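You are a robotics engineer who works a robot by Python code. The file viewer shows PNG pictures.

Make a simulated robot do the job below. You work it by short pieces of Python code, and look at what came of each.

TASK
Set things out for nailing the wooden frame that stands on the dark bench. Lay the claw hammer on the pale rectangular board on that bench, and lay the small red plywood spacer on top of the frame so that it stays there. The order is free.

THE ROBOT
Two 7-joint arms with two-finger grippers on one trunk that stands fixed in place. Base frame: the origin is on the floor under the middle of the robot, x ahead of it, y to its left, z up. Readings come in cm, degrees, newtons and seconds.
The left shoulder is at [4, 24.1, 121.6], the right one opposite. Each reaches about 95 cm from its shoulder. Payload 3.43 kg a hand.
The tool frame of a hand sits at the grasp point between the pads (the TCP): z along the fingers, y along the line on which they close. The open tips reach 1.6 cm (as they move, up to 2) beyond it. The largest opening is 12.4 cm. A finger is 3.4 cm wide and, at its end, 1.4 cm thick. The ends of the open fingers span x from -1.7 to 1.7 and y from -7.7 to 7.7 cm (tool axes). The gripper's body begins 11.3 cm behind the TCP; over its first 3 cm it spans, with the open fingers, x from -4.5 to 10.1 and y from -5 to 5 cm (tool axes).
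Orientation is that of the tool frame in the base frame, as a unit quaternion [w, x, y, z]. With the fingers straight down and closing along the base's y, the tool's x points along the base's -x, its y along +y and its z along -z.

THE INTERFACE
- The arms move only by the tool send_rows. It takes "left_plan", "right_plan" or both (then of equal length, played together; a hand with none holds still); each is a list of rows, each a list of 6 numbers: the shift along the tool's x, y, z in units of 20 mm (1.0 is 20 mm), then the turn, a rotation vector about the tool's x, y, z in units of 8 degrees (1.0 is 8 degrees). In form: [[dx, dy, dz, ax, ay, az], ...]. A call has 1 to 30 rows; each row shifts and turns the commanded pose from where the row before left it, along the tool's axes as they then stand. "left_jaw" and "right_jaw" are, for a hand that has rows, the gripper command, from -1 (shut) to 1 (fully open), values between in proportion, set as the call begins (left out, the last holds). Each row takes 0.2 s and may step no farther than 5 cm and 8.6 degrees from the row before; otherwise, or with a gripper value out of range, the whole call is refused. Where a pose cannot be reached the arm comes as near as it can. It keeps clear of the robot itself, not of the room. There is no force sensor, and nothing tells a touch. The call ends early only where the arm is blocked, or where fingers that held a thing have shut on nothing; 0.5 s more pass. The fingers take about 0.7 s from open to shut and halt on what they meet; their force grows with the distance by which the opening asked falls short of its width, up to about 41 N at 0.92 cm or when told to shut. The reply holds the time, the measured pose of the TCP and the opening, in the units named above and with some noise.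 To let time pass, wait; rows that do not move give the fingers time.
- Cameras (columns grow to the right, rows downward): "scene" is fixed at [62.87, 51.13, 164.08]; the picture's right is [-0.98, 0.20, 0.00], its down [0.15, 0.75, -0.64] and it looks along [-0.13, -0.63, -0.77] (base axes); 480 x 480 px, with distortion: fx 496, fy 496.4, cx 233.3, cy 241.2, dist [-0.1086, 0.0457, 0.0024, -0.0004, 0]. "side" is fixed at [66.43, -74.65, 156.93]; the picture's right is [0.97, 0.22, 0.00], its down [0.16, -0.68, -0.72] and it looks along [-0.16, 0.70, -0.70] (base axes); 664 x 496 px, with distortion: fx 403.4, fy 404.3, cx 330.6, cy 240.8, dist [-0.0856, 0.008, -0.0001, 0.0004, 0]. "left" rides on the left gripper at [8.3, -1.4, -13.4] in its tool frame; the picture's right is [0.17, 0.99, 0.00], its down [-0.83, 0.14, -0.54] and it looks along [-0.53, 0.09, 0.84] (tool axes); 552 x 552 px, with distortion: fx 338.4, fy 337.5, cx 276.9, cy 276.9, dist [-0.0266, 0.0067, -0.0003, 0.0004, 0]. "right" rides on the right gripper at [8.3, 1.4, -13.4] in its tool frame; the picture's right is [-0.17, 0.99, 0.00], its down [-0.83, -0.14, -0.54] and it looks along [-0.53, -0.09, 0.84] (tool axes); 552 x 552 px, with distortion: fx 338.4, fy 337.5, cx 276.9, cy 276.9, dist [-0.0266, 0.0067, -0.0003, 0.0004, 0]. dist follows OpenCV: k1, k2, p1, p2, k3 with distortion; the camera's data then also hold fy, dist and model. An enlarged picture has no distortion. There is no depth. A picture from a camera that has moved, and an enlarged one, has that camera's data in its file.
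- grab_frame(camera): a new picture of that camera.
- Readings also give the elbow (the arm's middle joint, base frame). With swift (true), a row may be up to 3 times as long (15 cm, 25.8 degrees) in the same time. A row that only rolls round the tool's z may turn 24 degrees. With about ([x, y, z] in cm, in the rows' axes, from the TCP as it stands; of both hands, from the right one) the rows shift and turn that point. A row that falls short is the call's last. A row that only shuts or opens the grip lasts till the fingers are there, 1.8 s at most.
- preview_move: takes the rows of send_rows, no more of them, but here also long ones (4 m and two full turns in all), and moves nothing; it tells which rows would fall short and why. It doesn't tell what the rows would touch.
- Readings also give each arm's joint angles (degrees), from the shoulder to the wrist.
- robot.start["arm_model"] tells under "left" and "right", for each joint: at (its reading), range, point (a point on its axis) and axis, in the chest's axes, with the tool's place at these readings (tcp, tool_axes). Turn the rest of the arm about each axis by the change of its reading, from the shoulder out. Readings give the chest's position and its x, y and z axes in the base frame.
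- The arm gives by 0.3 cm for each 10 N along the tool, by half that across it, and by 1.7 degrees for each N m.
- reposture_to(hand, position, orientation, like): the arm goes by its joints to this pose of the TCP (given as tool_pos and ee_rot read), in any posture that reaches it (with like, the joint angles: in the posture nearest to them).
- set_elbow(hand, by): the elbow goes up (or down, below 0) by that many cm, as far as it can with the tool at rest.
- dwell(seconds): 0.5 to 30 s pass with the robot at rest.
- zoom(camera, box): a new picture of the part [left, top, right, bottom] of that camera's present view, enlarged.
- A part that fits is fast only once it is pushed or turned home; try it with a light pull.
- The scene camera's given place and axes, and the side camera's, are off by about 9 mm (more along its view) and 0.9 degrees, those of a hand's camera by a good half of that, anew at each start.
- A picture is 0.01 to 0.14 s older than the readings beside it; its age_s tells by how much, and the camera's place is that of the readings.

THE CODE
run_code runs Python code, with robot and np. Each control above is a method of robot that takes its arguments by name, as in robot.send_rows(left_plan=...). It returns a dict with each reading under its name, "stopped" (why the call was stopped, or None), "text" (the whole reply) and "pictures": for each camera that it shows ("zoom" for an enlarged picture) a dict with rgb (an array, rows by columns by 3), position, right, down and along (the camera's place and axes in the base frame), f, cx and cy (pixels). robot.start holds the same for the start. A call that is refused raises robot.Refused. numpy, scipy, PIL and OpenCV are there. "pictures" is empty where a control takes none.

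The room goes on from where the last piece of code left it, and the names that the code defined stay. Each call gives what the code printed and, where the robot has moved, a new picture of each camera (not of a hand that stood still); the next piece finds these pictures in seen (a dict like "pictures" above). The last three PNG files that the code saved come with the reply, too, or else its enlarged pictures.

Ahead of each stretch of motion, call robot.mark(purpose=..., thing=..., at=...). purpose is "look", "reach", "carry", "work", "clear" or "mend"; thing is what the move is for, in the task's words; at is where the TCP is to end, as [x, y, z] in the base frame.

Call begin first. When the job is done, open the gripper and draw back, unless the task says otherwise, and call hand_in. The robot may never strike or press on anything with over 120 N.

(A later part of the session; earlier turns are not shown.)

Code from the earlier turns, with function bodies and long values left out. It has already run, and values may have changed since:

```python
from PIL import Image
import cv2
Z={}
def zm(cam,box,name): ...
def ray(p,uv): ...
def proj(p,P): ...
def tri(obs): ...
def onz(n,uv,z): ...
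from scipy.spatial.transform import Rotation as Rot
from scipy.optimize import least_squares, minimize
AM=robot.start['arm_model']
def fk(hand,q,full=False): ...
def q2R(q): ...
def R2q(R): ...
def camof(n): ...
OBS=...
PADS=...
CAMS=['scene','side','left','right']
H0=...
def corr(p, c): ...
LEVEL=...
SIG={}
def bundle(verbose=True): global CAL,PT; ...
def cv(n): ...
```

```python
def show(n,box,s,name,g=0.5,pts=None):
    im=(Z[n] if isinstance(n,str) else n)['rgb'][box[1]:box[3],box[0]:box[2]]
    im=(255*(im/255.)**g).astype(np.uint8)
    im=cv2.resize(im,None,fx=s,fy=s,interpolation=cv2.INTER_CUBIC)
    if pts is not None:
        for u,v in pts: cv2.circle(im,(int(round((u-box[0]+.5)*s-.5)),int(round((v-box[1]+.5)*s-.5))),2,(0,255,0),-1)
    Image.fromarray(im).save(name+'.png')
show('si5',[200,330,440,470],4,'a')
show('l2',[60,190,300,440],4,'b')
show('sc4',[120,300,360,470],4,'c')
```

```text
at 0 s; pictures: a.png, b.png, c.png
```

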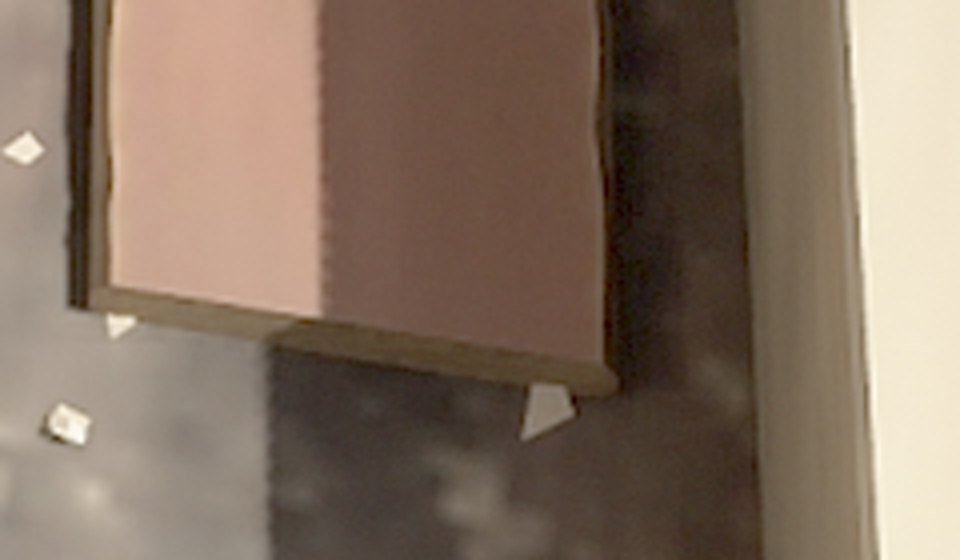

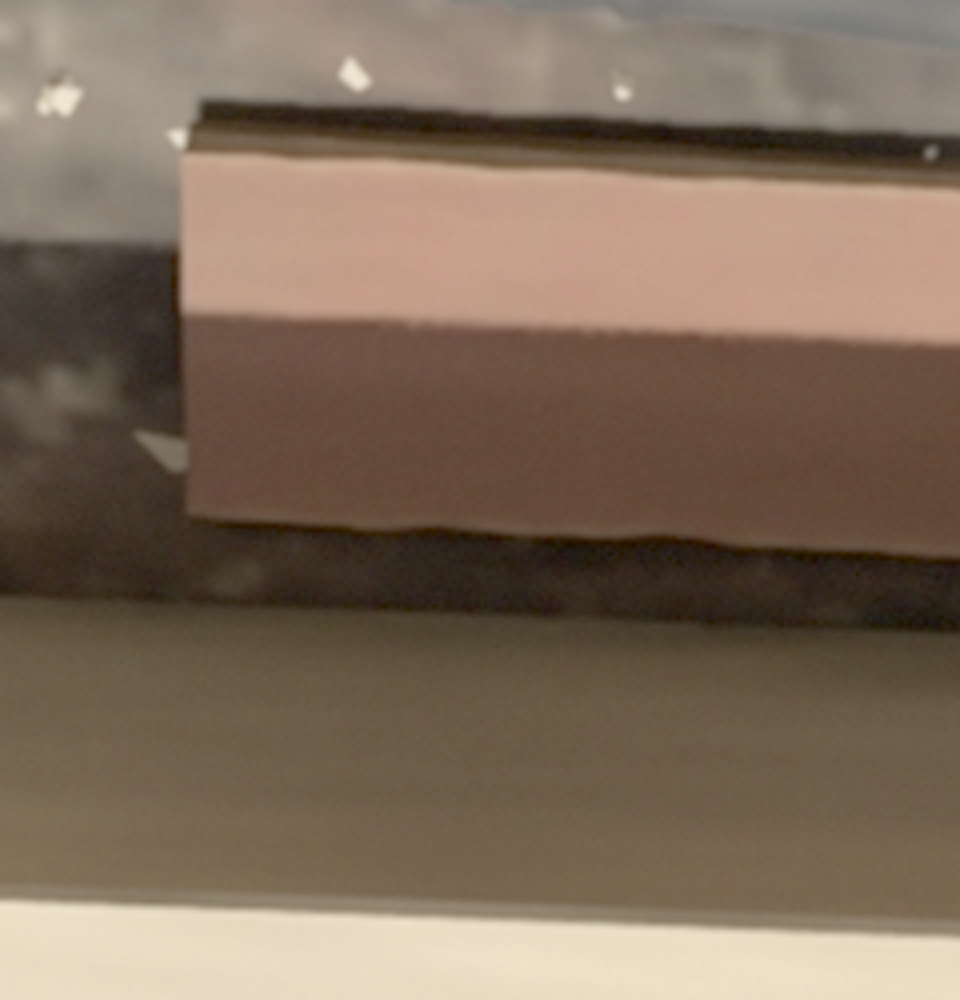

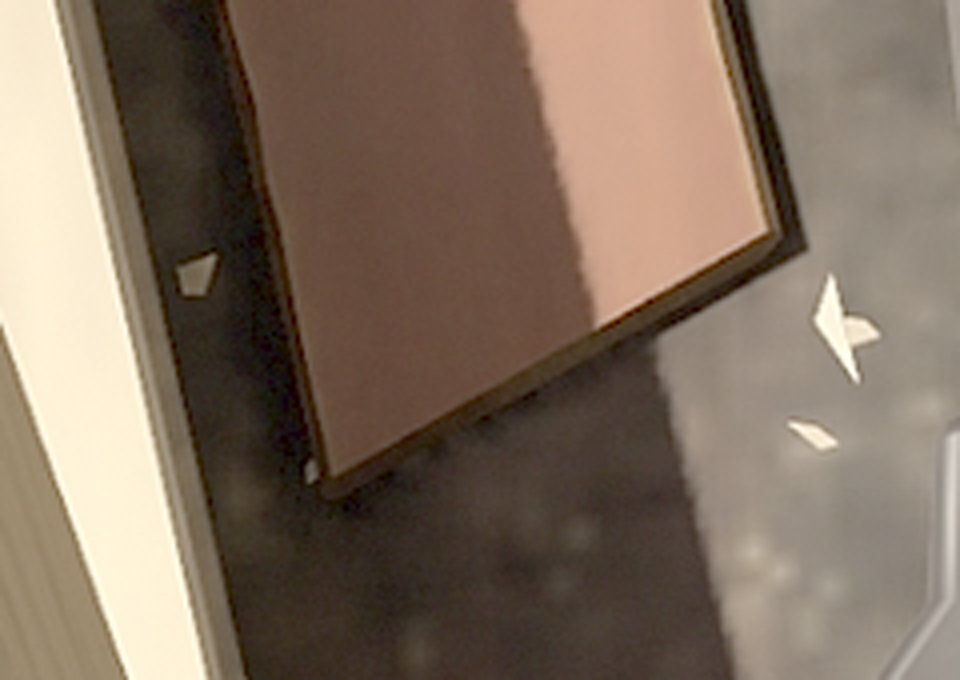

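```python
zb=61.93
for n,uv in [('si5',(384,330)),('si5',(391,470)),('l2',(60,338)),('l2',(300,348)),('sc4',(143,300)),('sc4',(181,470))]:
    print('railfoot',n,onz(cv(n),uv,zb))
for n,uv in [('si5',(412,330)),('si5',(419,470)),('l2',(60,414)),('l2',(300,424)),('sc4',(133,300)),('sc4',(172,470))]:
    print('railtop',n,onz(cv(n),uv,66.86))
for n,uv in [('si5',(222,407)),('si5',(354.5,428))]:
    print('spacer foot',onz(cv(n),uv,zb))
# hammer
for k,o in {'gripend':dict(sc1=(245,249),si1=(338,226),l1=(269,243),r1=(421,203)),
'neck':dict(sc1=(256,348),si1=(352,149),l1=(381,260)),
'butt':dict(sc1=(221,46),si1=(287,461),r1=(255,221)),
'claw':dict(sc1=(359,332),si1=(223,138),l1=(395,180)),
'face':dict(sc1=(178,410),si1=(438,130),l1=(414,340)),
'headtop':dict(sc1=(262,412),si1=(362,97),l1=(446,280)),
'ring':dict(sc1=(232,120),si1=(310,342),l1=(103,222)),
}.items():
    A=np.zeros((3,3));b=np.zeros(3)
    for n,uv in o.items():
        oo,d=ray(cv(n),uv);M=np.eye(3)-np.outer(d,d);A+=M;b+=M@oo
    print(k,np.linalg.solve(A,b))
print('grip w at ring',onz(cv('si5'),(44,415),63.6),onz(cv('si5'),(137,435),63.6))
print('grip w at end',onz(cv('si5'),(121,178),63.6),onz(cv('si5'),(168,188),63.6))
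print('shaft w',onz(cv('si5'),(137,100),63.6),onz(cv('si5'),(177,107),63.6))
print('stud',onz(cv('l1'),(471,384),66.86),onz(cv('l4'),(202,98),95.7),onz(cv('l4'),(399,104),95.7))
zm('scene',[145,360,235,450],'sc10')
zm('side',[345,235,425,297],'si10')
zm('scene',[120,110,250,240],'sc11')
```

```text
railfoot si5 [74.48 -2.47 61.93]
railfoot si5 [75.19 -8.39 61.93]
railfoot l2 [75.19 -8.99 61.93]
railfoot l2 [74.1   0.66 61.93]
railfoot sc4 [73.89  1.99 61.93]
railfoot sc4 [73.1   8.86 61.93]
railtop si5 [75.02 -6.01 66.86]
railtop si5 [ 75.65 -11.63  66.86]
railtop l2 [75.11 -7.7  66.86]
railtop l2 [74.08  1.47 66.86]
railtop sc4 [73.75  4.31 66.86]
railtop sc4 [72.95 10.87 66.86]
spacer foot [69.15 -7.08 61.93]
spacer foot [73.8  -6.93 61.93]
gripend [64.96  0.97 63.82]
neck [65.22  8.74 63.67]
butt [ 64.41 -18.18  63.4 ]
claw [57.21  8.64 63.79]
face [71.35 12.03 63.83]
headtop [65.45 13.57 64.39]
ring [ 64.53 -10.    64.93]
grip w at ring [63.13 -9.96 63.6 ] [ 66.38 -10.06  63.6 ]
grip w at end [64.31  1.01 63.6 ] [66.07  0.92 63.6 ]
shaft w [64.39  4.87 63.6 ] [65.91  4.86 63.6 ]
stud [72.41 16.52 66.86] [72.1  16.44 95.7 ] [71.47 21.99 95.7 ]
sc10 (480, 480, 3) {'position': array([ 62.87,  51.13, 164.08]), 'right': array([-0.98,  0.2 ,  0.  ]), 'down': array([ 0.15,  0.75, -0.64]), 'along': array([-0.13, -0.63, -0.77]), 'f': 2552.6, 'cx': 466.9, 'cy': -613.6, 'age_s': 0.127}
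si10 (498, 664, 3) {'position': array([ 66.43, -74.65, 156.93]), 'right': array([0.97, 0.22, 0.  ]), 'down': array([ 0.16, -0.68, -0.72]), 'along': array([-0.16,  0.7 , -0.7 ]), 'f': 3230.2, 'cx': -106.2, 'cy': 46.3, 'age_s': 0.114}
sc11 (480, 480, 3) {'position': array([ 62.87,  51.13, 164.08]), 'right': array([-0.98,  0.2 ,  0.  ]), 'down': array([ 0.15,  0.75, -0.64]), 'along': array([-0.13, -0.63, -0.77]), 'f': 1805.3, 'cx': 418.3, 'cy': 484.3, 'age_s': 0.127}
at 0 s; pictures: sc10.png, si10.png, sc11.png
```

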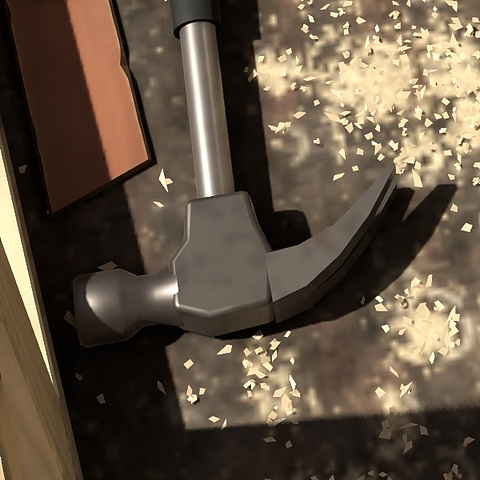

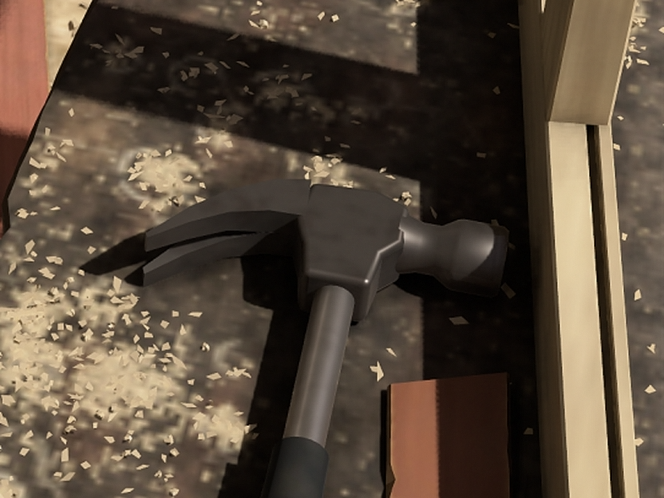

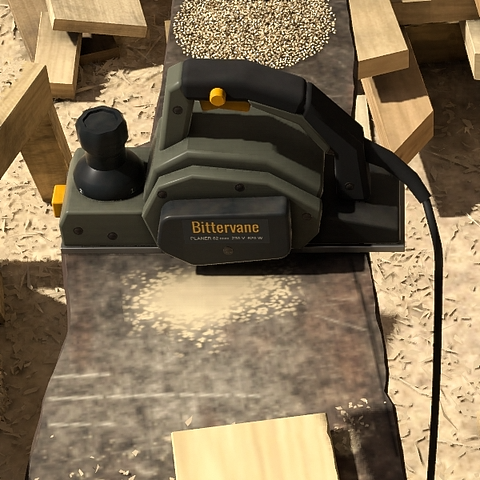

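```python
def intool(n,uv,h,x,H=None):
    P,R=H or H0[h]
    o,d=ray(cv(n),uv);o=R.T@(o-P);d=R.T@d
    return o+d*(x-o[0])/d[0]
for n,uv,h,x in [('r4',(175,266),'right',1.22),('r4',(155,136),'right',1.22),('r4',(220,162),'right',1.22),('r4',(240,270),'right',1.22),('r3',(297,256),'right',1.22),('r3',(313,134),'right',1.22),('l3',(208,143),'left',1.22),
  ('r4',(215,118),'right',1.0),('r3',(262,138),'right',1.0),('r4',(212,50),'right',1.0),('r4',(143,110),'right',1.0),('r4',(298,110),'right',1.0),('sc7',(229,96),'right',-1.2),('si6',(213,186),'right',-1.2),('sc6',(388,222),'left',-1.2)]:
    print(n,uv,intool(n,uv,h,x))
def toolR(yaw,out,inp,flip=False):
    # closing axis horizontal heading 'yaw' (deg, 0 = base +x); out: lean of the fingers towards that heading; inp: lean towards heading+90
    c=np.array([np.cos(np.radians(yaw)),np.sin(np.radians(yaw)),0]);l=np.array([-c[1],c[0],0]);dn=np.array([0,0,-1.])
    z0=dn*np.cos(np.radians(inp))+l*np.sin(np.radians(inp))
    z=z0*np.cos(np.radians(out))+c*np.sin(np.radians(out))
    y=c*np.cos(np.radians(out))-z0*np.sin(np.radians(out))
    if flip:y=-y
    return np.array([np.cross(y,z),y,z]).T
def ik(hand,P,R,q0,w=0.002):
    rg=np.array(AM[hand]['range']);q0=np.clip(np.array(q0,float),rg[:,0]+.1,rg[:,1]-.1)
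    def f(q):
        p,T=fk(hand,q);return np.concatenate([p-P,20*Rot.from_matrix(T@R.T).as_rotvec(),w*(q-q0)])
    s=least_squares(f,q0,bounds=(rg[:,0],rg[:,1]));return s.x,np.linalg.norm(s.fun[:6])
SH={'left':np.array([4,24.14,121.55]),'right':np.array([4,-24.11,121.55])}
def wd(hand,P,R): return np.linalg.norm(np.array(P)-24.5*R[:,2]-SH[hand])
def rows_to(P0,R0,path):
    out=[]
    for P,R in path:
        out.append(list(R0.T@(np.array(P)-P0)/2)+list(np.degrees(Rot.from_matrix(R0.T@R).as_rotvec())/8));P0,R0=np.array(P,float),R
    return [[float(v) for v in r] for r in out]
for out in [14,16,18,20,24]:
    print(out,[round(wd('right',[65,4.8,64.2],toolR(-1.7,out,i)),2) for i in (0,5,10,15)])
for flip in (False,True):
    R=toolR(-1.7,18,5,flip)
    print(flip,R[:,0])
    path=[(np.array([56,-2,88.]),R),(np.array([62,4,73.]),R),(np.array([65,4.8,64.2]),R)]
    print(robot.preview_move(right_plan=rows_to(*H0['right'],path))['text'])
```

```text
r4 (175, 266) [ 1.22  5.59 -2.1 ]
r4 (155, 136) [1.22 6.29 0.46]
r4 (220, 162) [ 1.22  6.66 -0.3 ]
r4 (240, 270) [ 1.22  6.08 -2.31]
r3 (297, 256) [ 1.22 -5.61 -1.99]
r3 (313, 134) [ 1.22 -6.32  0.52]
l3 (208, 143) [1.22 6.28 0.48]
r4 (215, 118) [1.   7.16 1.1 ]
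r3 (262, 138) [ 1.   -7.22  1.04]
r4 (212, 50) [1.   7.78 2.87]
r4 (143, 110) [1.   6.54 1.56]
r4 (298, 110) [1.   7.99 1.  ]
sc7 (229, 96) [-1.2   3.34 -9.95]
si6 (213, 186) [ -1.2   -3.81 -10.21]
sc6 (388, 222) [-1.2   3.43 -9.79]
14 [np.float64(70.76), np.float64(69.93), np.float64(69.24), np.float64(68.72)]
16 [np.float64(70.23), np.float64(69.41), np.float64(68.72), np.float64(68.19)]
18 [np.float64(69.74), np.float64(68.91), np.float64(68.23), np.float64(67.7)]
20 [np.float64(69.27), np.float64(68.45), np.float64(67.77), np.float64(67.25)]
24 [np.float64(68.42), np.float64(67.61), np.float64(66.94), np.float64(66.43)]
False [0.03 1.   0.09]
every row is in reach
True [-0.03 -1.   -0.09]
right hand would fall short: row 1, 2, 3 (row 1: joint 7 at its end (1 is at the shoulder); short by 7.5 cm and 15.0 degrees; another posture of the arm reaches the last pose)
at 0 s; pictures: scene, side
```

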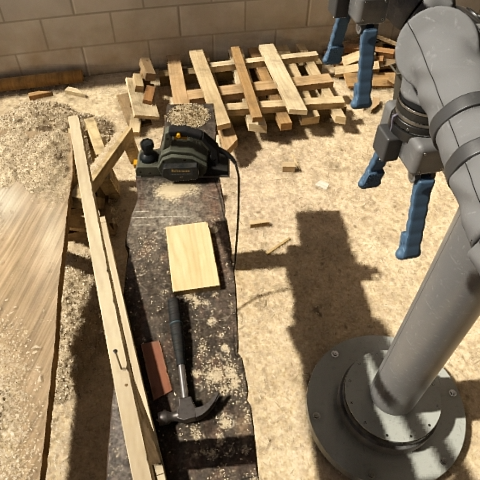

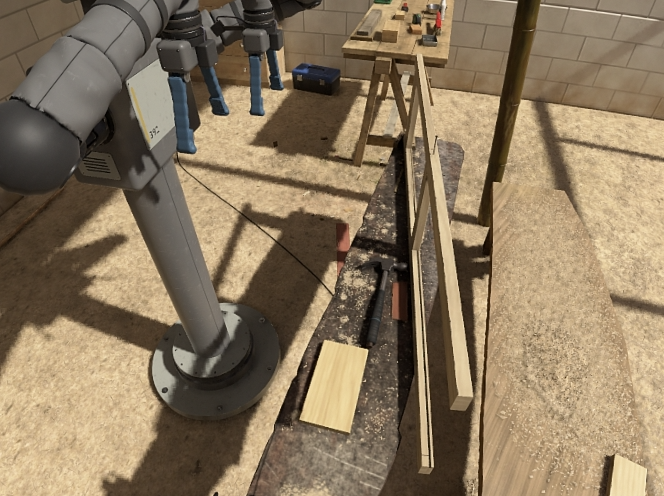

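```python
from scipy.spatial.transform import Slerp
from math import comb
CMD={h:(H0[h][0].copy(),H0[h][1].copy()) for h in H0}
LAST=robot.start
def meas(h,r=None):
    r=r or LAST; return np.array(r[h+'_tool_pos'],float),q2R(r[h+'_ee_rot'])
def ease(n,a=0.25):
    t=(np.arange(n)+.5)/n; v=np.minimum(1,np.minimum(t,1-t)/a); return np.cumsum(v)/v.sum()
def bez(ctrl,R0,R1,n,r0=0,r1=1,a=0.25):
    ctrl=np.array(ctrl,float);k=len(ctrl)-1;t=np.linspace(0,1,400)
    B=sum(comb(k,i)*np.outer(t**i*(1-t)**(k-i),ctrl[i]) for i in range(k+1))
    s=np.r_[0,np.cumsum(np.linalg.norm(np.diff(B,axis=0),axis=1))];s=s/s[-1] if s[-1]>1e-9 else t
    sl=Slerp([0,1],Rot.from_matrix([R0,R1]));out=[]
    for u in ease(n,a):
        P=np.array([np.interp(u,s,B[:,j]) for j in range(3)])
        out.append((P,sl(float(np.clip((u-r0)/(r1-r0),0,1))).as_matrix()))
    return out
def stats(rows):
    r=np.array(rows);return np.linalg.norm(r[:,:3],axis=1).max()*2,np.linalg.norm(r[:,3:],axis=1).max()*8
def go(h,path,jaw=None):
    global LAST
    rows=rows_to(*CMD[h],path);kw={h+'_plan':rows}
    if jaw is not None: kw[h+'_jaw']=float(jaw)
    r=robot.send_rows(**kw);LAST=r
    CMD[h]=(np.array(path[-1][0],float),path[-1][1])
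    P,R=meas(h)
    print('t',r['clock'],'stopped',r['stopped'],'pos',P,'err',P-CMD[h][0],'roterr',np.degrees(Rot.from_matrix(R@CMD[h][1].T).as_rotvec()),'w',r[h+'_gripper_width'],'q',r[h+'_joint angles'],'elbow',r[h+'_elbow'])
    return r
def jw(w): return 2*w/12.4-1
HANDPTS=np.array([[x,y,z] for x in(-4.5,3,10.1) for y in(-5,0,5) for z in(-11.3,-17)]+[[x,y,z] for x in(-1.7,1.7) for y in(-7.7,7.7) for z in(1.6,-4)]+[[x,y,z] for x in(-5,5) for y in(-5,5) for z in(-22,-29)])
def handpts(P,R): return P+HANDPTS@R.T
Rh=toolR(-1.7,16,6);Gh=np.array([65.0,5.0,64.3]);PRE=Gh-10*Rh[:,2]
path=bez([CMD['right'][0],[50,-17,112],PRE-16*Rh[:,2],PRE],CMD['right'][1],Rh,20,0,0.9)
print(stats(rows_to(*CMD['right'],path)),wd('right',Gh,Rh))
LP=handpts(*CMD['left']);q=AM['right']['at']
for P,R in path:
    q,e=ik('right',P,R,q);hp=handpts(P,R)
    print(P,round(np.linalg.norm(hp[:,None]-LP[None],axis=2).min(),1),round(hp[:,0].max(),1),q.round(),round(e,2))
Pl=np.array([57.6,-27.8,66.3])
print(robot.preview_move(right_plan=rows_to(*CMD['right'],path+[(Gh,Rh),(Gh+[-2,-1,8],Rh),(Pl+[0,0,6],Rh),(Pl,Rh),(Pl-12*Rh[:,2],Rh)]))['text'])
```

```text
(np.float64(4.220062884174986), np.float64(6.934615776591847)) 69.2847351049536
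[ 30.52 -15.72 121.71] 10.6 35.6 [ 119.   44.  -74.  127.  -99.  132. -137.] 0.0
[ 31.64 -15.75 121.12] 10.5 36.8 [ 118.   45.  -75.  126. -100.  131. -136.] 0.0
[ 33.46 -15.72 120.06] 10.6 38.7 [ 116.   45.  -76.  125. -102.  130. -134.] 0.0
[ 35.92 -15.47 118.44] 10.5 41.3 [ 114.   45.  -78.  123. -105.  127. -130.] 0.0
[ 38.88 -14.85 116.16] 10.9 44.4 [ 110.   44.  -79.  121. -109.  124. -125.] 0.0
[ 41.9  -13.81 113.4 ] 9.7 47.4 [ 106.   43.  -80.  119. -113.  120. -118.] 0.0
[ 44.63 -12.48 110.47] 7.6 50.2 [ 101.   41.  -81.  117. -117.  117. -111.] 0.0
[ 47.09 -10.94 107.41] 8.2 53.2 [  97.   38.  -82.  114. -121.  113. -103.] 0.0
[ 49.31  -9.25 104.24] 8.8 56.0 [  93.   36.  -82.  111. -125.  110.  -96.] 0.0
[ 51.33  -7.46 101.  ] 8.8 58.5 [  89.   33.  -82.  108. -129.  107.  -88.] 0.0
[53.16 -5.61 97.67] 8.0 60.7 [  84.   30.  -83.  105. -134.  105.  -81.] 0.0
[54.84 -3.76 94.27] 9.9 62.7 [  80.   26.  -83.  101. -138.  102.  -73.] 0.0
[56.38 -1.93 90.79] 11.1 64.4 [  76.   23.  -83.   96. -142.   99.  -66.] 0.0
[57.81 -0.19 87.23] 11.3 65.9 [  72.   19.  -83.   91. -147.   97.  -59.] 0.0
[59.15  1.42 83.56] 12.9 67.1 [  69.   15.  -83.   85. -151.   94.  -53.] 0.0
[60.29  2.67 80.16] 15.6 68.2 [  65.   12.  -82.   79. -154.   90.  -47.] 0.0
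[61.14  3.45 77.45] 17.9 69.0 [  63.    9.  -82.   73. -154.   87.  -47.] 0.0
[61.74  3.86 75.47] 19.6 69.6 [  61.    7.  -82.   68. -154.   84.  -48.] 0.0
[62.1   4.03 74.26] 20.7 70.0 [  60.    6.  -82.   66. -154.   82.  -49.] 0.0
[62.22  4.08 73.86] 21.0 70.1 [  60.    6.  -82.   65. -154.   82.  -49.] 0.0
every row is in reach
at 0 s; pictures: scene, side
```

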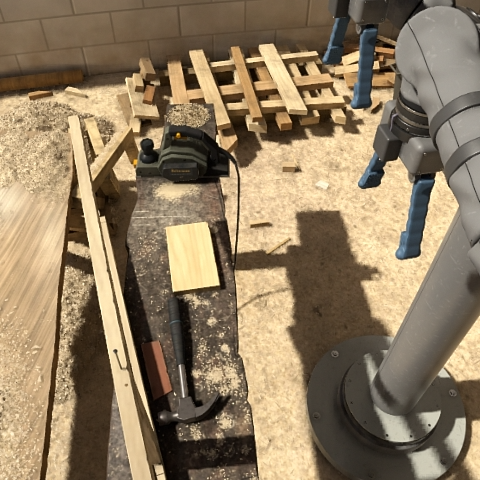

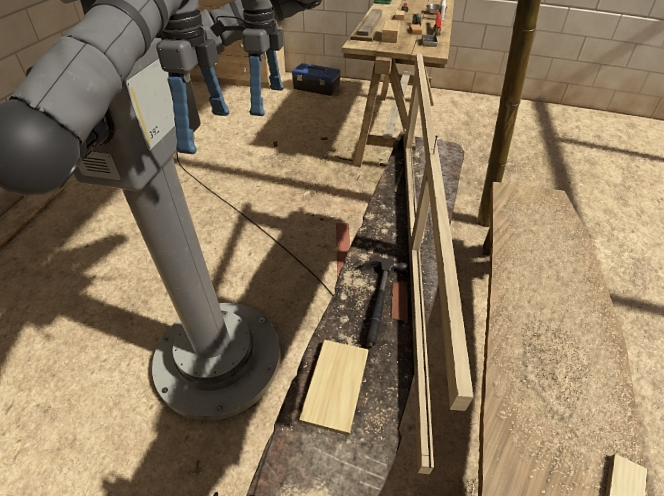

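```python
path=bez([CMD['right'][0],[52,-20,110],PRE-15*Rh[:,2],PRE],CMD['right'][1],Rh,20,0,0.9)
print(stats(rows_to(*CMD['right'],path)))
robot.mark(purpose='reach',thing='claw hammer',at=[float(v) for v in Gh])
r=go('right',path,jw(3.4))
def snap(cam,name):
    r=robot.grab_frame(camera=cam);Z[name]=r['pictures'][cam];return r
r=snap('right','rA');print(r['text'])
HP={'rA':meas('right')}
zm('right',[150,90,426,366],'rA1')
```

```text
(np.float64(4.258823379154727), np.float64(6.934615776591847))
t 4.7 stopped None pos [62.22  4.08 73.91] err [0.   0.   0.05] roterr [-0.12  0.05  0.07] w 3.38 q [65.7, 6.1, -91.8, 64.7, -144.5, 75.6, -42.7] elbow [37.11, -24.79, 106.51]
taken
rA1 (552, 552, 3) {'position': array([59.98, 11.03, 87.99]), 'right': array([ 0.94, -0.22,  0.25]), 'down': array([-0.31, -0.87,  0.39]), 'along': array([ 0.13, -0.44, -0.89]), 'f': 668.4, 'cx': 253.8, 'cy': 374.2, 'age_s': 0.109}
at 5 s; pictures: scene, right, side, rA1.png
```

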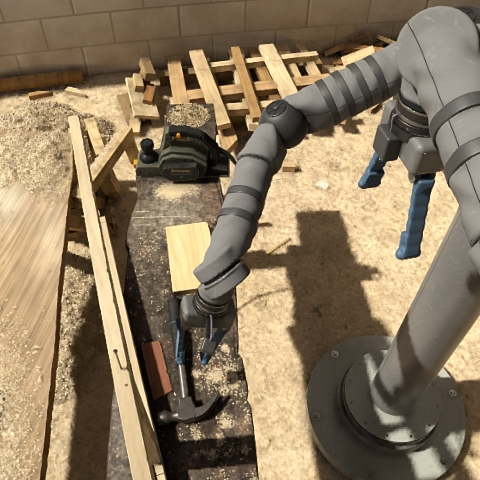

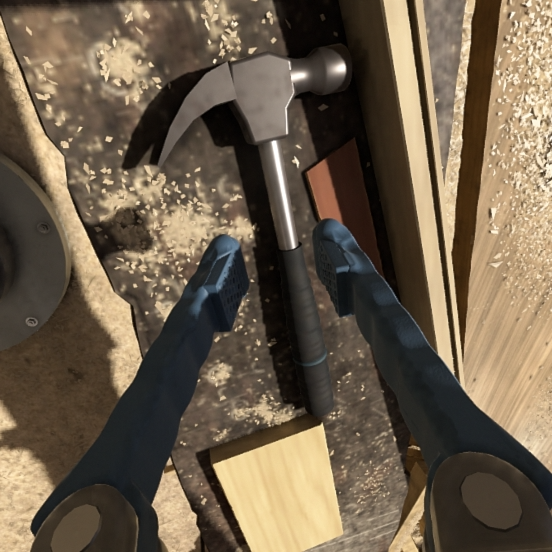

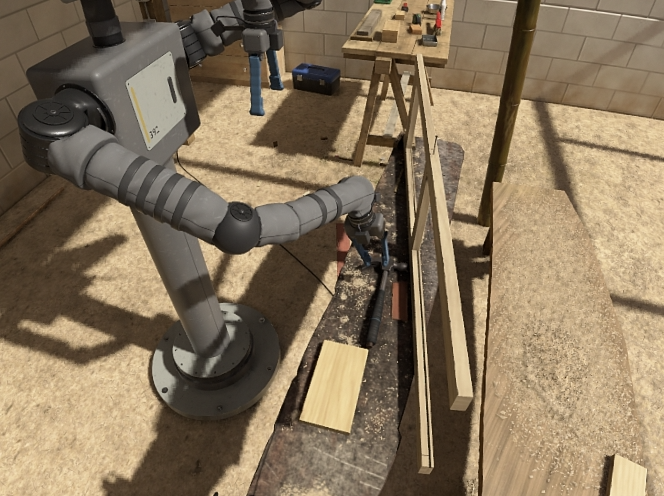

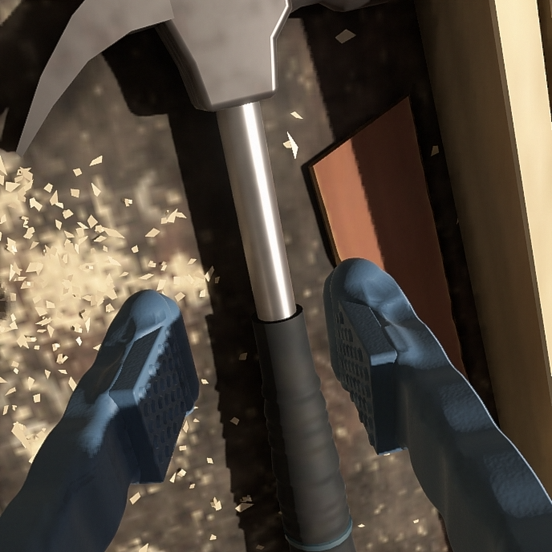

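```python
new={'sC':('rA1',(314,165)),'sD':('rA1',(408,97)),'c2':('rA1',(434.5,150.5)),'c6':('rA1',(292,146)),'c7':('rA1',(297,115.5)),
'bD':('rA',(322,424)),'bC':('rA',(213,463)),'bA':('rA',(343,535))}
for k,(n,uv) in new.items():
    print(k,proj(cv(n),PT[k]),uv);OBS[k][n]=uv
SIG['rA1']=2;SIG['rA']=1.2
bundle()
zm('side',[335,215,415,277],'siA')
zm('scene',[160,295,240,375],'scA')
zm('right',[190,195,370,375],'rA2')
```

```text
sC [314.95 171.43] (314, 165)
sD [412.27 103.53] (408, 97)
c2 [437.86 155.95] (434.5, 150.5)
c6 [294.64 151.53] (292, 146)
c7 [296.82 121.31] (297, 115.5)
bD [323.94 426.57] (322, 424)
bC [213.51 467.09] (213, 463)
bA [344.93 536.33] (343, 535)
cost 41.41770736807709 154 pad [ 1.22  5.6  -2.03]
scene [-0.35 -0.06 -2.69  0.11  0.07  0.24]
side [ 0.43  0.19 -0.07 -0.21  0.11  0.06]
left [-0.1   0.15  0.24  0.14  0.16  0.15]
right [-0.19 -0.1   0.45  0.01  0.06 -0.1 ]
bA [ 63.63 -41.13  63.5 ] [0.11 0.13 0.25]
bB [ 51.82 -40.75  63.48] [0.11 0.12 0.25]
bC [ 52.53 -18.76  63.47] [0.09 0.1  0.25]
bD [ 64.33 -19.14  63.48] [0.09 0.1  0.25]
sA [73.68 -6.84 62.04] [0.09 0.07 0.26]
sB [69.38 -6.97 62.  ] [0.08 0.07 0.26]
sC [67.97  5.98 62.02] [0.08 0.06 0.26]
sD [72.25  7.44 62.03] [0.09 0.06 0.26]
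c1 [73.27 -7.22 61.64] [0.09 0.07 0.26]
c2 [73.29  5.13 61.64] [0.09 0.06 0.26]
c3 [69.18 -8.28 61.65] [0.08 0.07 0.26]
c4 [68.45 -5.46 61.64] [0.08 0.07 0.26]
c5 [68.2  -2.8  61.61] [0.08 0.06 0.26]
c6 [67.42  6.84 61.64] [0.08 0.06 0.26]
c7 [67.73  7.88 61.68] [0.08 0.06 0.26]
topendL [ 79.41 -45.88 100.27] [0.11 0.11 0.21]
topendR [ 81.66 -45.6  100.27] [0.11 0.12 0.21]
topendB [ 79.35 -45.96  95.53] [0.12 0.12 0.23]
botL [ 79.77 -45.92  66.51] [0.12 0.13 0.28]
botR [ 82.31 -45.58  66.49] [0.13 0.13 0.28]
botB [ 79.77 -45.97  61.69] [0.13 0.14 0.31]
nailhead [ 72.98  18.47 105.6 ] [0.09 0.07 0.2 ]
nailfoot [ 73.12  18.51 100.3 ] [0.09 0.07 0.21]
hole [ 72.58  21.12 100.29] [0.09 0.07 0.21]
[('scene', np.float64(-3.4)), ('c7si5', np.float64(2.7)), ('padsi7', np.float64(2.5))]
siA (498, 664, 3) {'position': array([ 66.43, -74.65, 156.93]), 'right': array([0.97, 0.22, 0.  ]), 'down': array([ 0.16, -0.68, -0.72]), 'along': array([-0.16,  0.7 , -0.7 ]), 'f': 3235.0, 'cx': -25.8, 'cy': 206.9, 'age_s': 0.109}
scA (480, 480, 3) {'position': array([ 62.87,  51.13, 164.08]), 'right': array([-0.98,  0.2 ,  0.  ]), 'down': array([ 0.15,  0.75, -0.64]), 'along': array([-0.13, -0.63, -0.77]), 'f': 2941.0, 'cx': 439.0, 'cy': -319.1, 'age_s': 0.122}
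rA2 (552, 552, 3) {'position': array([59.98, 11.03, 87.99]), 'right': array([ 0.94, -0.22,  0.25]), 'down': array([-0.31, -0.87,  0.39]), 'along': array([ 0.13, -0.44, -0.89]), 'f': 1030.8, 'cx': 266.6, 'cy': 250.8, 'age_s': 0.109}
at 5 s; pictures: siA.png, scA.png, rA2.png
```

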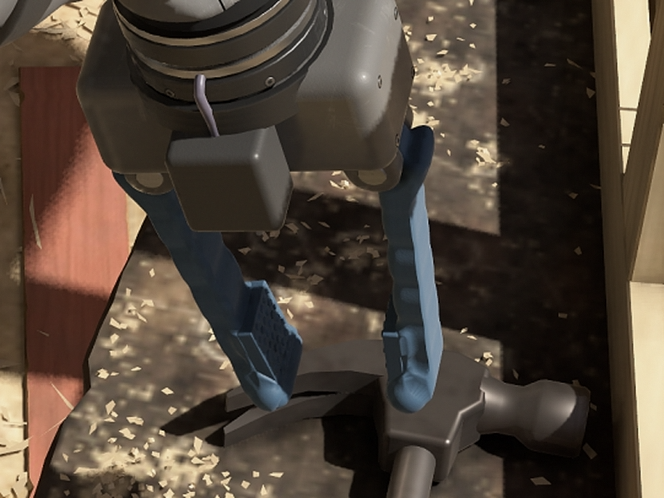

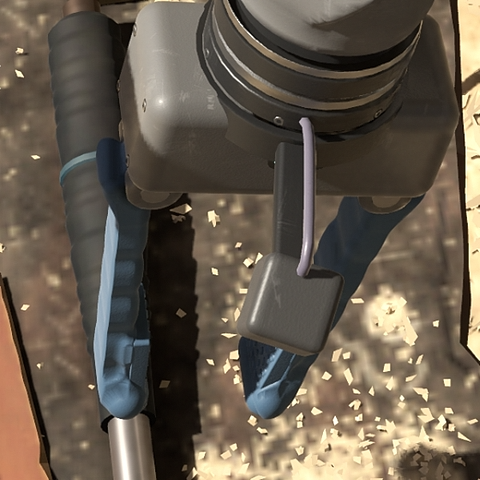

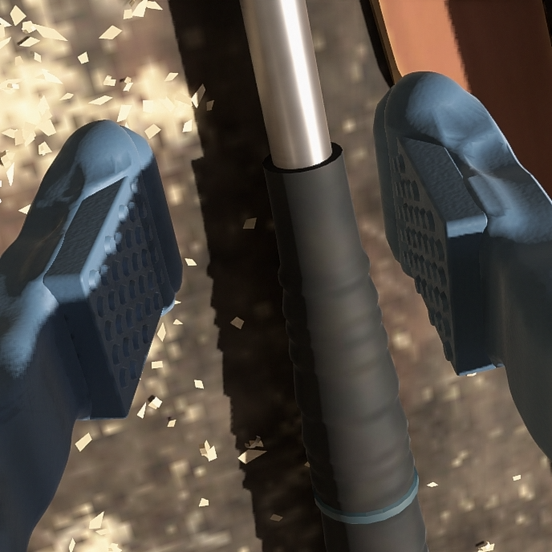

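```python
def tipc(w,sx,sy):
    y=w/2+0.7; return np.array([sx*1.0,sy*y,-10+np.sqrt(11.3**2-(y-3.6)**2)])
P,R=HP['rA']
KN=[]
for n,sx,sy,uv in [('siA',-1,-1,(268,391)),('siA',-1,1,(411,391)),('scA',1,1,(124,398)),('scA',1,-1,(268,398))]:
    W=P+R@tipc(3.38,sx,sy);KN.append((n,W,uv));print(n,proj(cv(n),W),uv)
for sy in(-1,1):
    W=P+R@tipc(3.38,1,sy);print(proj(cv('rA2'),W),0.7*1030/np.linalg.norm(W-cv('rA2')['position']))
def bundle(verbose=True,along=2.0):
    global CAL,PT
    names=list(OBS)
    x0=np.concatenate([np.zeros(24),[1.2,5.5,-2]]+[tri(OBS[k])[0] for k in names])
    used=set(n for o in OBS.values() for n in o)|set(p[3] for p in PADS)|set(k[0] for k in KN)
    def res(x,lab=False):
        C={c:x[6*i:6*i+6] for i,c in enumerate(CAMS)}
        pad=x[24:27];P={k:x[27+3*i:30+3*i] for i,k in enumerate(names)}
        V={n:corr(Z[n],C[camof(n)]) for n in used}
        r=[];L=[]
        for c in CAMS:
            s=np.array([.5,.5,along,.55,.55,.55]) if c in('scene','side') else .55*np.array([.5,.5,.8,.55,.55,.55])
            r+=list(C[c]/s);L+=[c]*6
        for k in names:
            for n,uv in OBS[k].items():
                r+=list((proj(V[n],P[k])-uv)/SIG.get(n,1.5));L+=[k+n]*2
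        for h,sx,sy,n,uv in PADS:
            W=H0[h][0]+H0[h][1]@(pad*[sx,sy,1])
            dist=np.linalg.norm(W-Z[n]['position'])
            r+=list((proj(V[n],W)-uv)/(0.12*Z[n]['f']/dist));L+=['pad'+n]*2
        for n,W,uv in KN:
            dist=np.linalg.norm(W-Z[n]['position'])
            r+=list((proj(V[n],W)-uv)/(0.1*Z[n]['f']/dist));L+=['kn'+n]*2
        for g in LEVEL:
            zs=np.array([P[k][2] for k in g]);r+=list((zs-zs.mean())/0.05);L+=['lev']*len(g)
        return (np.array(r),L) if lab else np.array(r)
    s=least_squares(res,x0)
    x=s.x;CAL={c:x[6*i:6*i+6] for i,c in enumerate(CAMS)};PT={k:x[27+3*i:30+3*i] for i,k in enumerate(names)}
    cov=np.linalg.inv(s.jac.T@s.jac);sd=np.sqrt(np.diag(cov))
    if verbose:
        print('cost',s.cost,len(s.fun)-len(x),'pad',x[24:27])
        for c in CAMS: print(c,CAL[c])
        for i,k in enumerate(names): print(k,PT[k],sd[27+3*i:30+3*i])
        r,L=res(x,True);print([(l,round(v,1)) for l,v in zip(L,r) if abs(v)>2])
bundle()
def tric(o):
    A=np.zeros((3,3));b=np.zeros(3);RR=[]
    for n,uv in o.items():
        oo,d=ray(cv(n),uv);M=np.eye(3)-np.outer(d,d);A+=M;b+=M@oo;RR.append((oo,M))
    P=np.linalg.solve(A,b);return P,[round(float(np.linalg.norm(M@(P-oo))),2) for oo,M in RR]
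print(tric(dict(rA1=(279,310),sc4=(367,213),si5=(145,185),l2=(314,178),r2=(291,153))))
print(tric(dict(rA1=(238,100),sc4=(388,411),si5=(173,33),l2=(522,209),r2=(489,135))))
```

```text
siA [275.69 383.3 ] (268, 391)
siA [407.03 384.99] (411, 391)
scA [125.28 391.07] (124, 398)
scA [260.63 390.71] (268, 398)
[124.18 175.09] 44.131447699807815
[429.49 128.77] 45.02821491368179
cost 46.50684754980083 162 pad [ 1.22  5.61 -2.34]
scene [-0.42 -0.25 -2.91  0.14  0.11  0.25]
side [ 0.41  0.03 -0.26 -0.17  0.12  0.1 ]
left [-0.08  0.3  -0.03  0.12  0.14  0.18]
right [-0.12  0.05  0.15  0.01  0.   -0.05]
bA [ 63.57 -41.13  63.84] [0.09 0.11 0.11]
bB [ 51.78 -40.74  63.83] [0.1  0.11 0.11]
bC [ 52.5  -18.76  63.82] [0.08 0.09 0.11]
bD [ 64.29 -19.14  63.83] [0.08 0.1  0.11]
sA [73.65 -6.86 62.4 ] [0.05 0.06 0.1 ]
sB [69.35 -6.98 62.36] [0.05 0.06 0.1 ]
sC [67.94  5.96 62.38] [0.05 0.05 0.1 ]
sD [72.22  7.41 62.38] [0.05 0.05 0.1 ]
c1 [73.24 -7.23 61.99] [0.06 0.06 0.1 ]
c2 [73.27  5.11 62.  ] [0.05 0.05 0.1 ]
c3 [69.15 -8.29 62.01] [0.05 0.06 0.1 ]
c4 [68.42 -5.47 61.99] [0.05 0.06 0.1 ]
c5 [68.17 -2.81 61.97] [0.05 0.06 0.1 ]
c6 [67.4   6.82 62.  ] [0.05 0.05 0.1 ]
c7 [67.71  7.86 62.04] [0.05 0.05 0.1 ]
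topendL [ 79.37 -45.91 100.59] [0.1  0.1  0.09]
topendR [ 81.62 -45.63 100.59] [0.1  0.11 0.09]
topendB [ 79.3  -45.99  95.85] [0.11 0.1  0.12]
botL [ 79.7  -45.93  66.86] [0.1  0.11 0.15]
botR [ 82.25 -45.59  66.85] [0.11 0.12 0.15]
botB [ 79.7  -45.97  62.05] [0.11 0.12 0.2 ]
nailhead [ 72.99  18.44 105.92] [0.07 0.07 0.09]
nailfoot [ 73.12  18.49 100.62] [0.07 0.07 0.09]
hole [ 72.59  21.09 100.61] [0.07 0.07 0.09]
[('c7si5', np.float64(2.6)), ('padsi7', np.float64(2.4)), ('knsiA', np.float64(2.7)), ('knscA', np.float64(-2.5))]
(array([65.12,  1.07, 63.37]), [0.02, 0.04, 0.18, 0.06, 0.17])
(array([65.37,  8.98, 63.29]), [0.04, 0.07, 0.03, 0.12, 0.1])
at 5 s; pictures: none, as the robot has not moved
```

```python
KN=[]
OBS['tipF']=dict(scA=(124,398),rA2=(427,117));OBS['tipN']=dict(scA=(268,398),rA2=(108,165))
OBS['padNb']=dict(siA=(266,284),rA2=(85,293));OBS['padNb2']=dict(siA=(252,332),rA2=(126,418));OBS['padFb2']=dict(siA=(384,335),rA2=(457,374));OBS['padFb']=dict(scA=(149,341),rA2=(448,236))
SIG['rA2']=4;SIG['siA']=2.5;SIG['scA']=2.5
# open tips are given: centres at x 1.0, y 7.0, z 0.9
for n,sy,uv in [('r4',1,(215,118)),('r3',-1,(262,138))]:
    KN.append((n,H0['right'][0]+H0['right'][1]@np.array([1,7*sy,.9]),uv))
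KN.append(('l3',H0['left'][0]+H0['left'][1]@np.array([1,7,.9]),(254,143)))
bundle()
P,R=HP['rA']
for k in ['tipF','tipN','padNb','padNb2','padFb','padFb2']: print(k,R.T@(PT[k]-P))
for uv in [(448,236),(400,143),(85,293),(137,178)]: print(uv,intool('rA2',uv,'right',1.22,HP['rA']))
show('siA',[200,260,460,430],4,'a',0.8)
show('scA',[80,300,330,440],4,'b',0.8)
```

```text
cost 40.413945587728435 166 pad [ 1.21  5.57 -2.04]
scene [-0.3  -0.12 -2.61  0.1   0.05  0.25]
side [ 0.39  0.11 -0.03 -0.24  0.12  0.05]
left [-0.12  0.21  0.27  0.17  0.15  0.15]
right [-0.16 -0.09  0.51  0.01  0.04 -0.1 ]
bA [ 63.62 -41.11  63.52] [0.09 0.12 0.15]
bB [ 51.82 -40.73  63.51] [0.1  0.12 0.15]
bC [ 52.54 -18.76  63.5 ] [0.07 0.1  0.15]
bD [ 64.33 -19.13  63.51] [0.08 0.1  0.15]
sA [73.66 -6.86 62.09] [0.07 0.07 0.16]
sB [69.37 -6.98 62.06] [0.06 0.06 0.16]
sC [67.95  5.95 62.07] [0.06 0.05 0.16]
sD [72.23  7.4  62.08] [0.07 0.05 0.16]
c1 [73.25 -7.23 61.69] [0.07 0.07 0.16]
c2 [73.27  5.1  61.69] [0.07 0.06 0.16]
c3 [69.17 -8.3  61.71] [0.06 0.06 0.16]
c4 [68.43 -5.48 61.69] [0.06 0.06 0.16]
c5 [68.18 -2.82 61.67] [0.06 0.06 0.16]
c6 [67.41  6.8  61.69] [0.06 0.05 0.16]
c7 [67.71  7.85 61.73] [0.06 0.05 0.16]
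topendL [ 79.37 -45.84 100.3 ] [0.1  0.1  0.11]
topendR [ 81.62 -45.56 100.3 ] [0.1  0.1  0.11]
topendB [ 79.31 -45.92  95.55] [0.11 0.1  0.14]
botL [ 79.74 -45.89  66.55] [0.11 0.12 0.19]
botR [ 82.29 -45.56  66.53] [0.11 0.12 0.19]
botB [ 79.75 -45.94  61.74] [0.11 0.13 0.24]
nailhead [ 72.94  18.42 105.63] [0.08 0.07 0.11]
nailfoot [ 73.08  18.47 100.33] [0.08 0.07 0.11]
hole [ 72.55  21.07 100.32] [0.08 0.07 0.11]
tipF [64.95  5.14 73.29] [0.1  0.15 0.33]
tipN [60.11  5.43 71.89] [0.07 0.33 0.81]
padNb [59.32  5.   75.18] [0.06 0.07 0.15]
padNb2 [59.25  2.82 74.95] [0.06 0.08 0.14]
padFb2 [63.78  2.53 76.16] [0.07 0.09 0.13]
padFb [63.8   4.9  76.59] [0.1  0.17 0.31]
[('c7si5', np.float64(2.7)), ('padsi7', np.float64(2.5))]
tipF [1.07 2.4  1.44]
tipN [ 1.07 -2.66  1.47]
padNb [ 0.97 -2.48 -1.94]
padNb2 [-1.23 -2.5  -1.93]
padFb [ 1.13  2.2  -2.05]
padFb2 [-1.27  2.2  -1.86]
(448, 236) [ 1.22  2.19 -2.22]
(400, 143) [1.22 1.89 0.43]
(85, 293) [ 1.22 -2.38 -2.34]
(137, 178) [ 1.22 -2.03  0.58]
at 5 s; pictures: a.png, b.png
```

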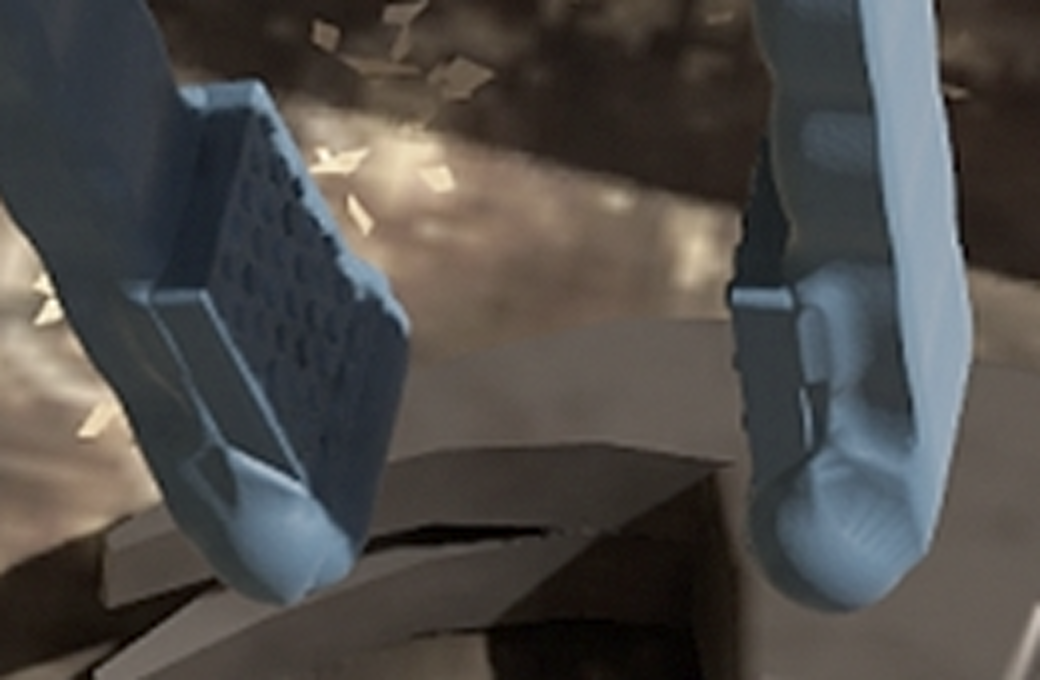

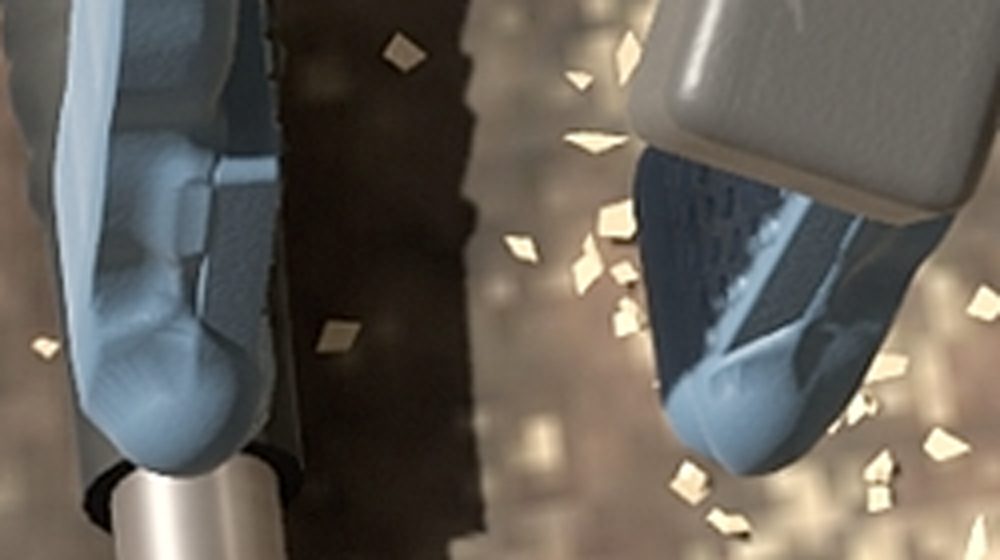

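```python
print(tric(dict(rA1=(279,310),sc4=(367,213),si5=(145,185),l2=(314,178),r2=(291,153))))
print(tric(dict(rA1=(238,100),sc4=(388,411),si5=(173,33),l2=(522,209),r2=(489,135))))
Gh=np.array([65.07,5.2,64.15]);print(wd('right',Gh,Rh))
P0=CMD['right'][0]
path=[(P0+(Gh-P0)*u,Rh) for u in [.1,.3,.52,.7,.83,.92,.97,1]]
print(robot.preview_move(right_plan=rows_to(*CMD['right'],path))['text'])
robot.mark(purpose='reach',thing='claw hammer',at=[float(v) for v in Gh])
r=go('right',path,jw(2.3))
snap('right','rB');HP['rB']=meas('right')
zm('right',[190,195,370,375],'rB1')
zm('side',[345,235,425,297],'siB')
zm('scene',[145,340,225,420],'scB')
```

```text
(array([65.14,  1.07, 63.06]), [0.05, 0.05, 0.17, 0.07, 0.17])
(array([65.38,  8.96, 62.98]), [0.05, 0.05, 0.04, 0.12, 0.09])
69.49039486222877
every row is in reach
t 6.8 stopped None pos [65.02  5.05 64.43] err [-0.05 -0.15  0.28] roterr [-0.19  0.14 -0.02] w 2.34 q [57.6, -10.0, -88.0, 27.2, -137.0, 59.0, -57.1] elbow [34.22, -14.94, 102.4]
rB1 (552, 552, 3) {'position': array([62.92, 12.07, 78.47]), 'right': array([ 0.94, -0.22,  0.25]), 'down': array([-0.31, -0.87,  0.4 ]), 'along': array([ 0.13, -0.45, -0.88]), 'f': 1030.8, 'cx': 266.6, 'cy': 250.8, 'age_s': 0.109}
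siB (498, 664, 3) {'position': array([ 66.43, -74.65, 156.93]), 'right': array([0.97, 0.22, 0.  ]), 'down': array([ 0.16, -0.68, -0.72]), 'along': array([-0.16,  0.7 , -0.7 ]), 'f': 3230.2, 'cx': -106.2, 'cy': 46.3, 'age_s': 0.11}
scB (480, 480, 3) {'position': array([ 62.87,  51.13, 164.08]), 'right': array([-0.98,  0.2 ,  0.  ]), 'down': array([ 0.15,  0.75, -0.64]), 'along': array([-0.13, -0.63, -0.77]), 'f': 2897.5, 'cx': 526.1, 'cy': -578.4, 'age_s': 0.123}
at 7 s; pictures: scene, right, side, rB1.png, siB.png, scB.png
```

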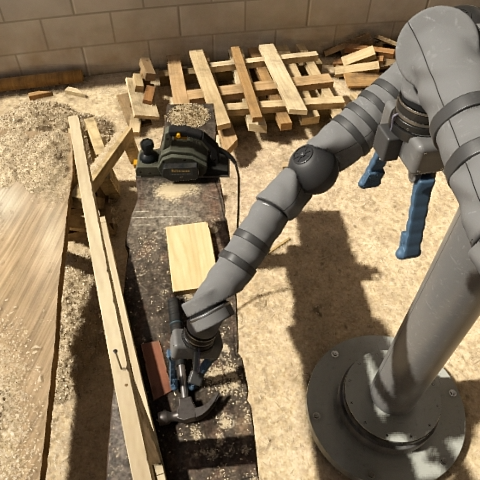

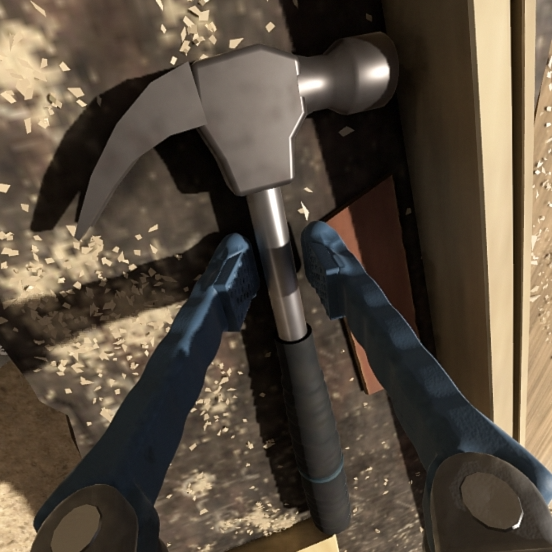

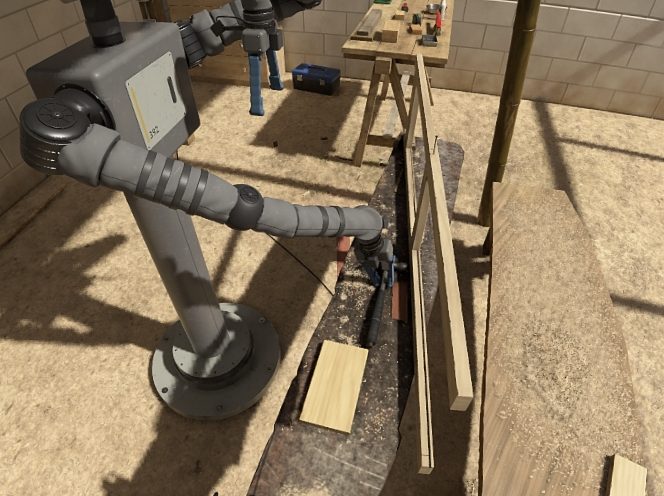

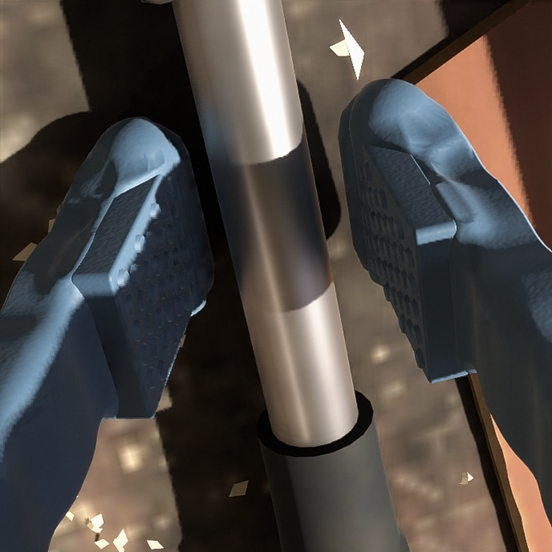

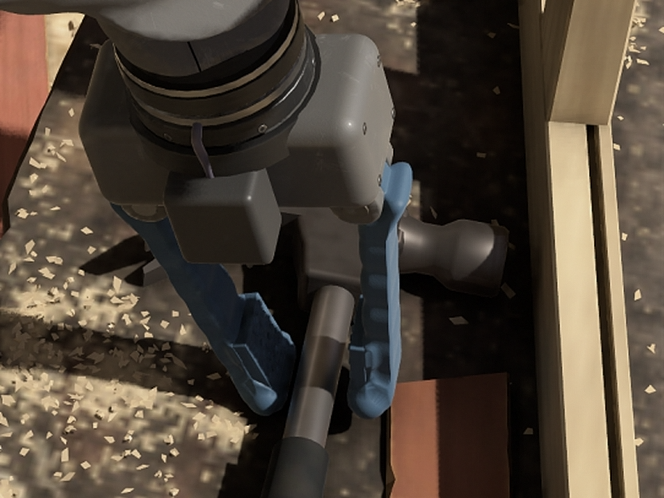

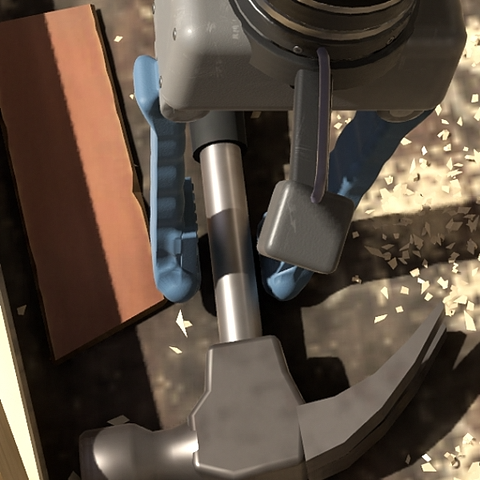

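```python
for k,(n,uv) in {'sD':('rB',(393,176)),'c6':('rB1',(350,49)),'sB':('rB',(370,394))}.items():
    print(k,proj(cv(n),PT[k]),uv)
r=go('right',[CMD['right']],-1)
snap('right','rC');HP['rC']=meas('right')
zm('right',[190,195,370,375],'rC1')
zm('side',[345,235,425,297],'siC')
zm('scene',[145,340,225,420],'scC')
```

```text
sD [391.   176.07] (393, 176)
c6 [346.83  50.7 ] (350, 49)
sB [367.35 393.75] (370, 394)
t 7.5 stopped None pos [65.03  5.1  64.34] err [-0.04 -0.1   0.19] roterr [-0.42  0.12  0.44] w 1.55 q [57.6, -10.5, -87.9, 26.3, -136.7, 58.8, -58.0] elbow [34.0, -14.56, 102.88]
rC1 (552, 552, 3) {'position': array([62.9 , 12.24, 78.44]), 'right': array([ 0.94, -0.21,  0.25]), 'down': array([-0.3 , -0.87,  0.4 ]), 'along': array([ 0.13, -0.45, -0.88]), 'f': 1030.8, 'cx': 266.6, 'cy': 250.8, 'age_s': 0.123}
siC (498, 664, 3) {'position': array([ 66.43, -74.65, 156.93]), 'right': array([0.97, 0.22, 0.  ]), 'down': array([ 0.16, -0.68, -0.72]), 'along': array([-0.16,  0.7 , -0.7 ]), 'f': 3230.2, 'cx': -106.2, 'cy': 46.3, 'age_s': 0.123}
scC (480, 480, 3) {'position': array([ 62.87,  51.13, 164.08]), 'right': array([-0.98,  0.2 ,  0.  ]), 'down': array([ 0.15,  0.75, -0.64]), 'along': array([-0.13, -0.63, -0.77]), 'f': 2897.5, 'cx': 526.1, 'cy': -578.4, 'age_s': 0.103}
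at 8 s; pictures: scene, right, side, rC1.png, siC.png, scC.png
```

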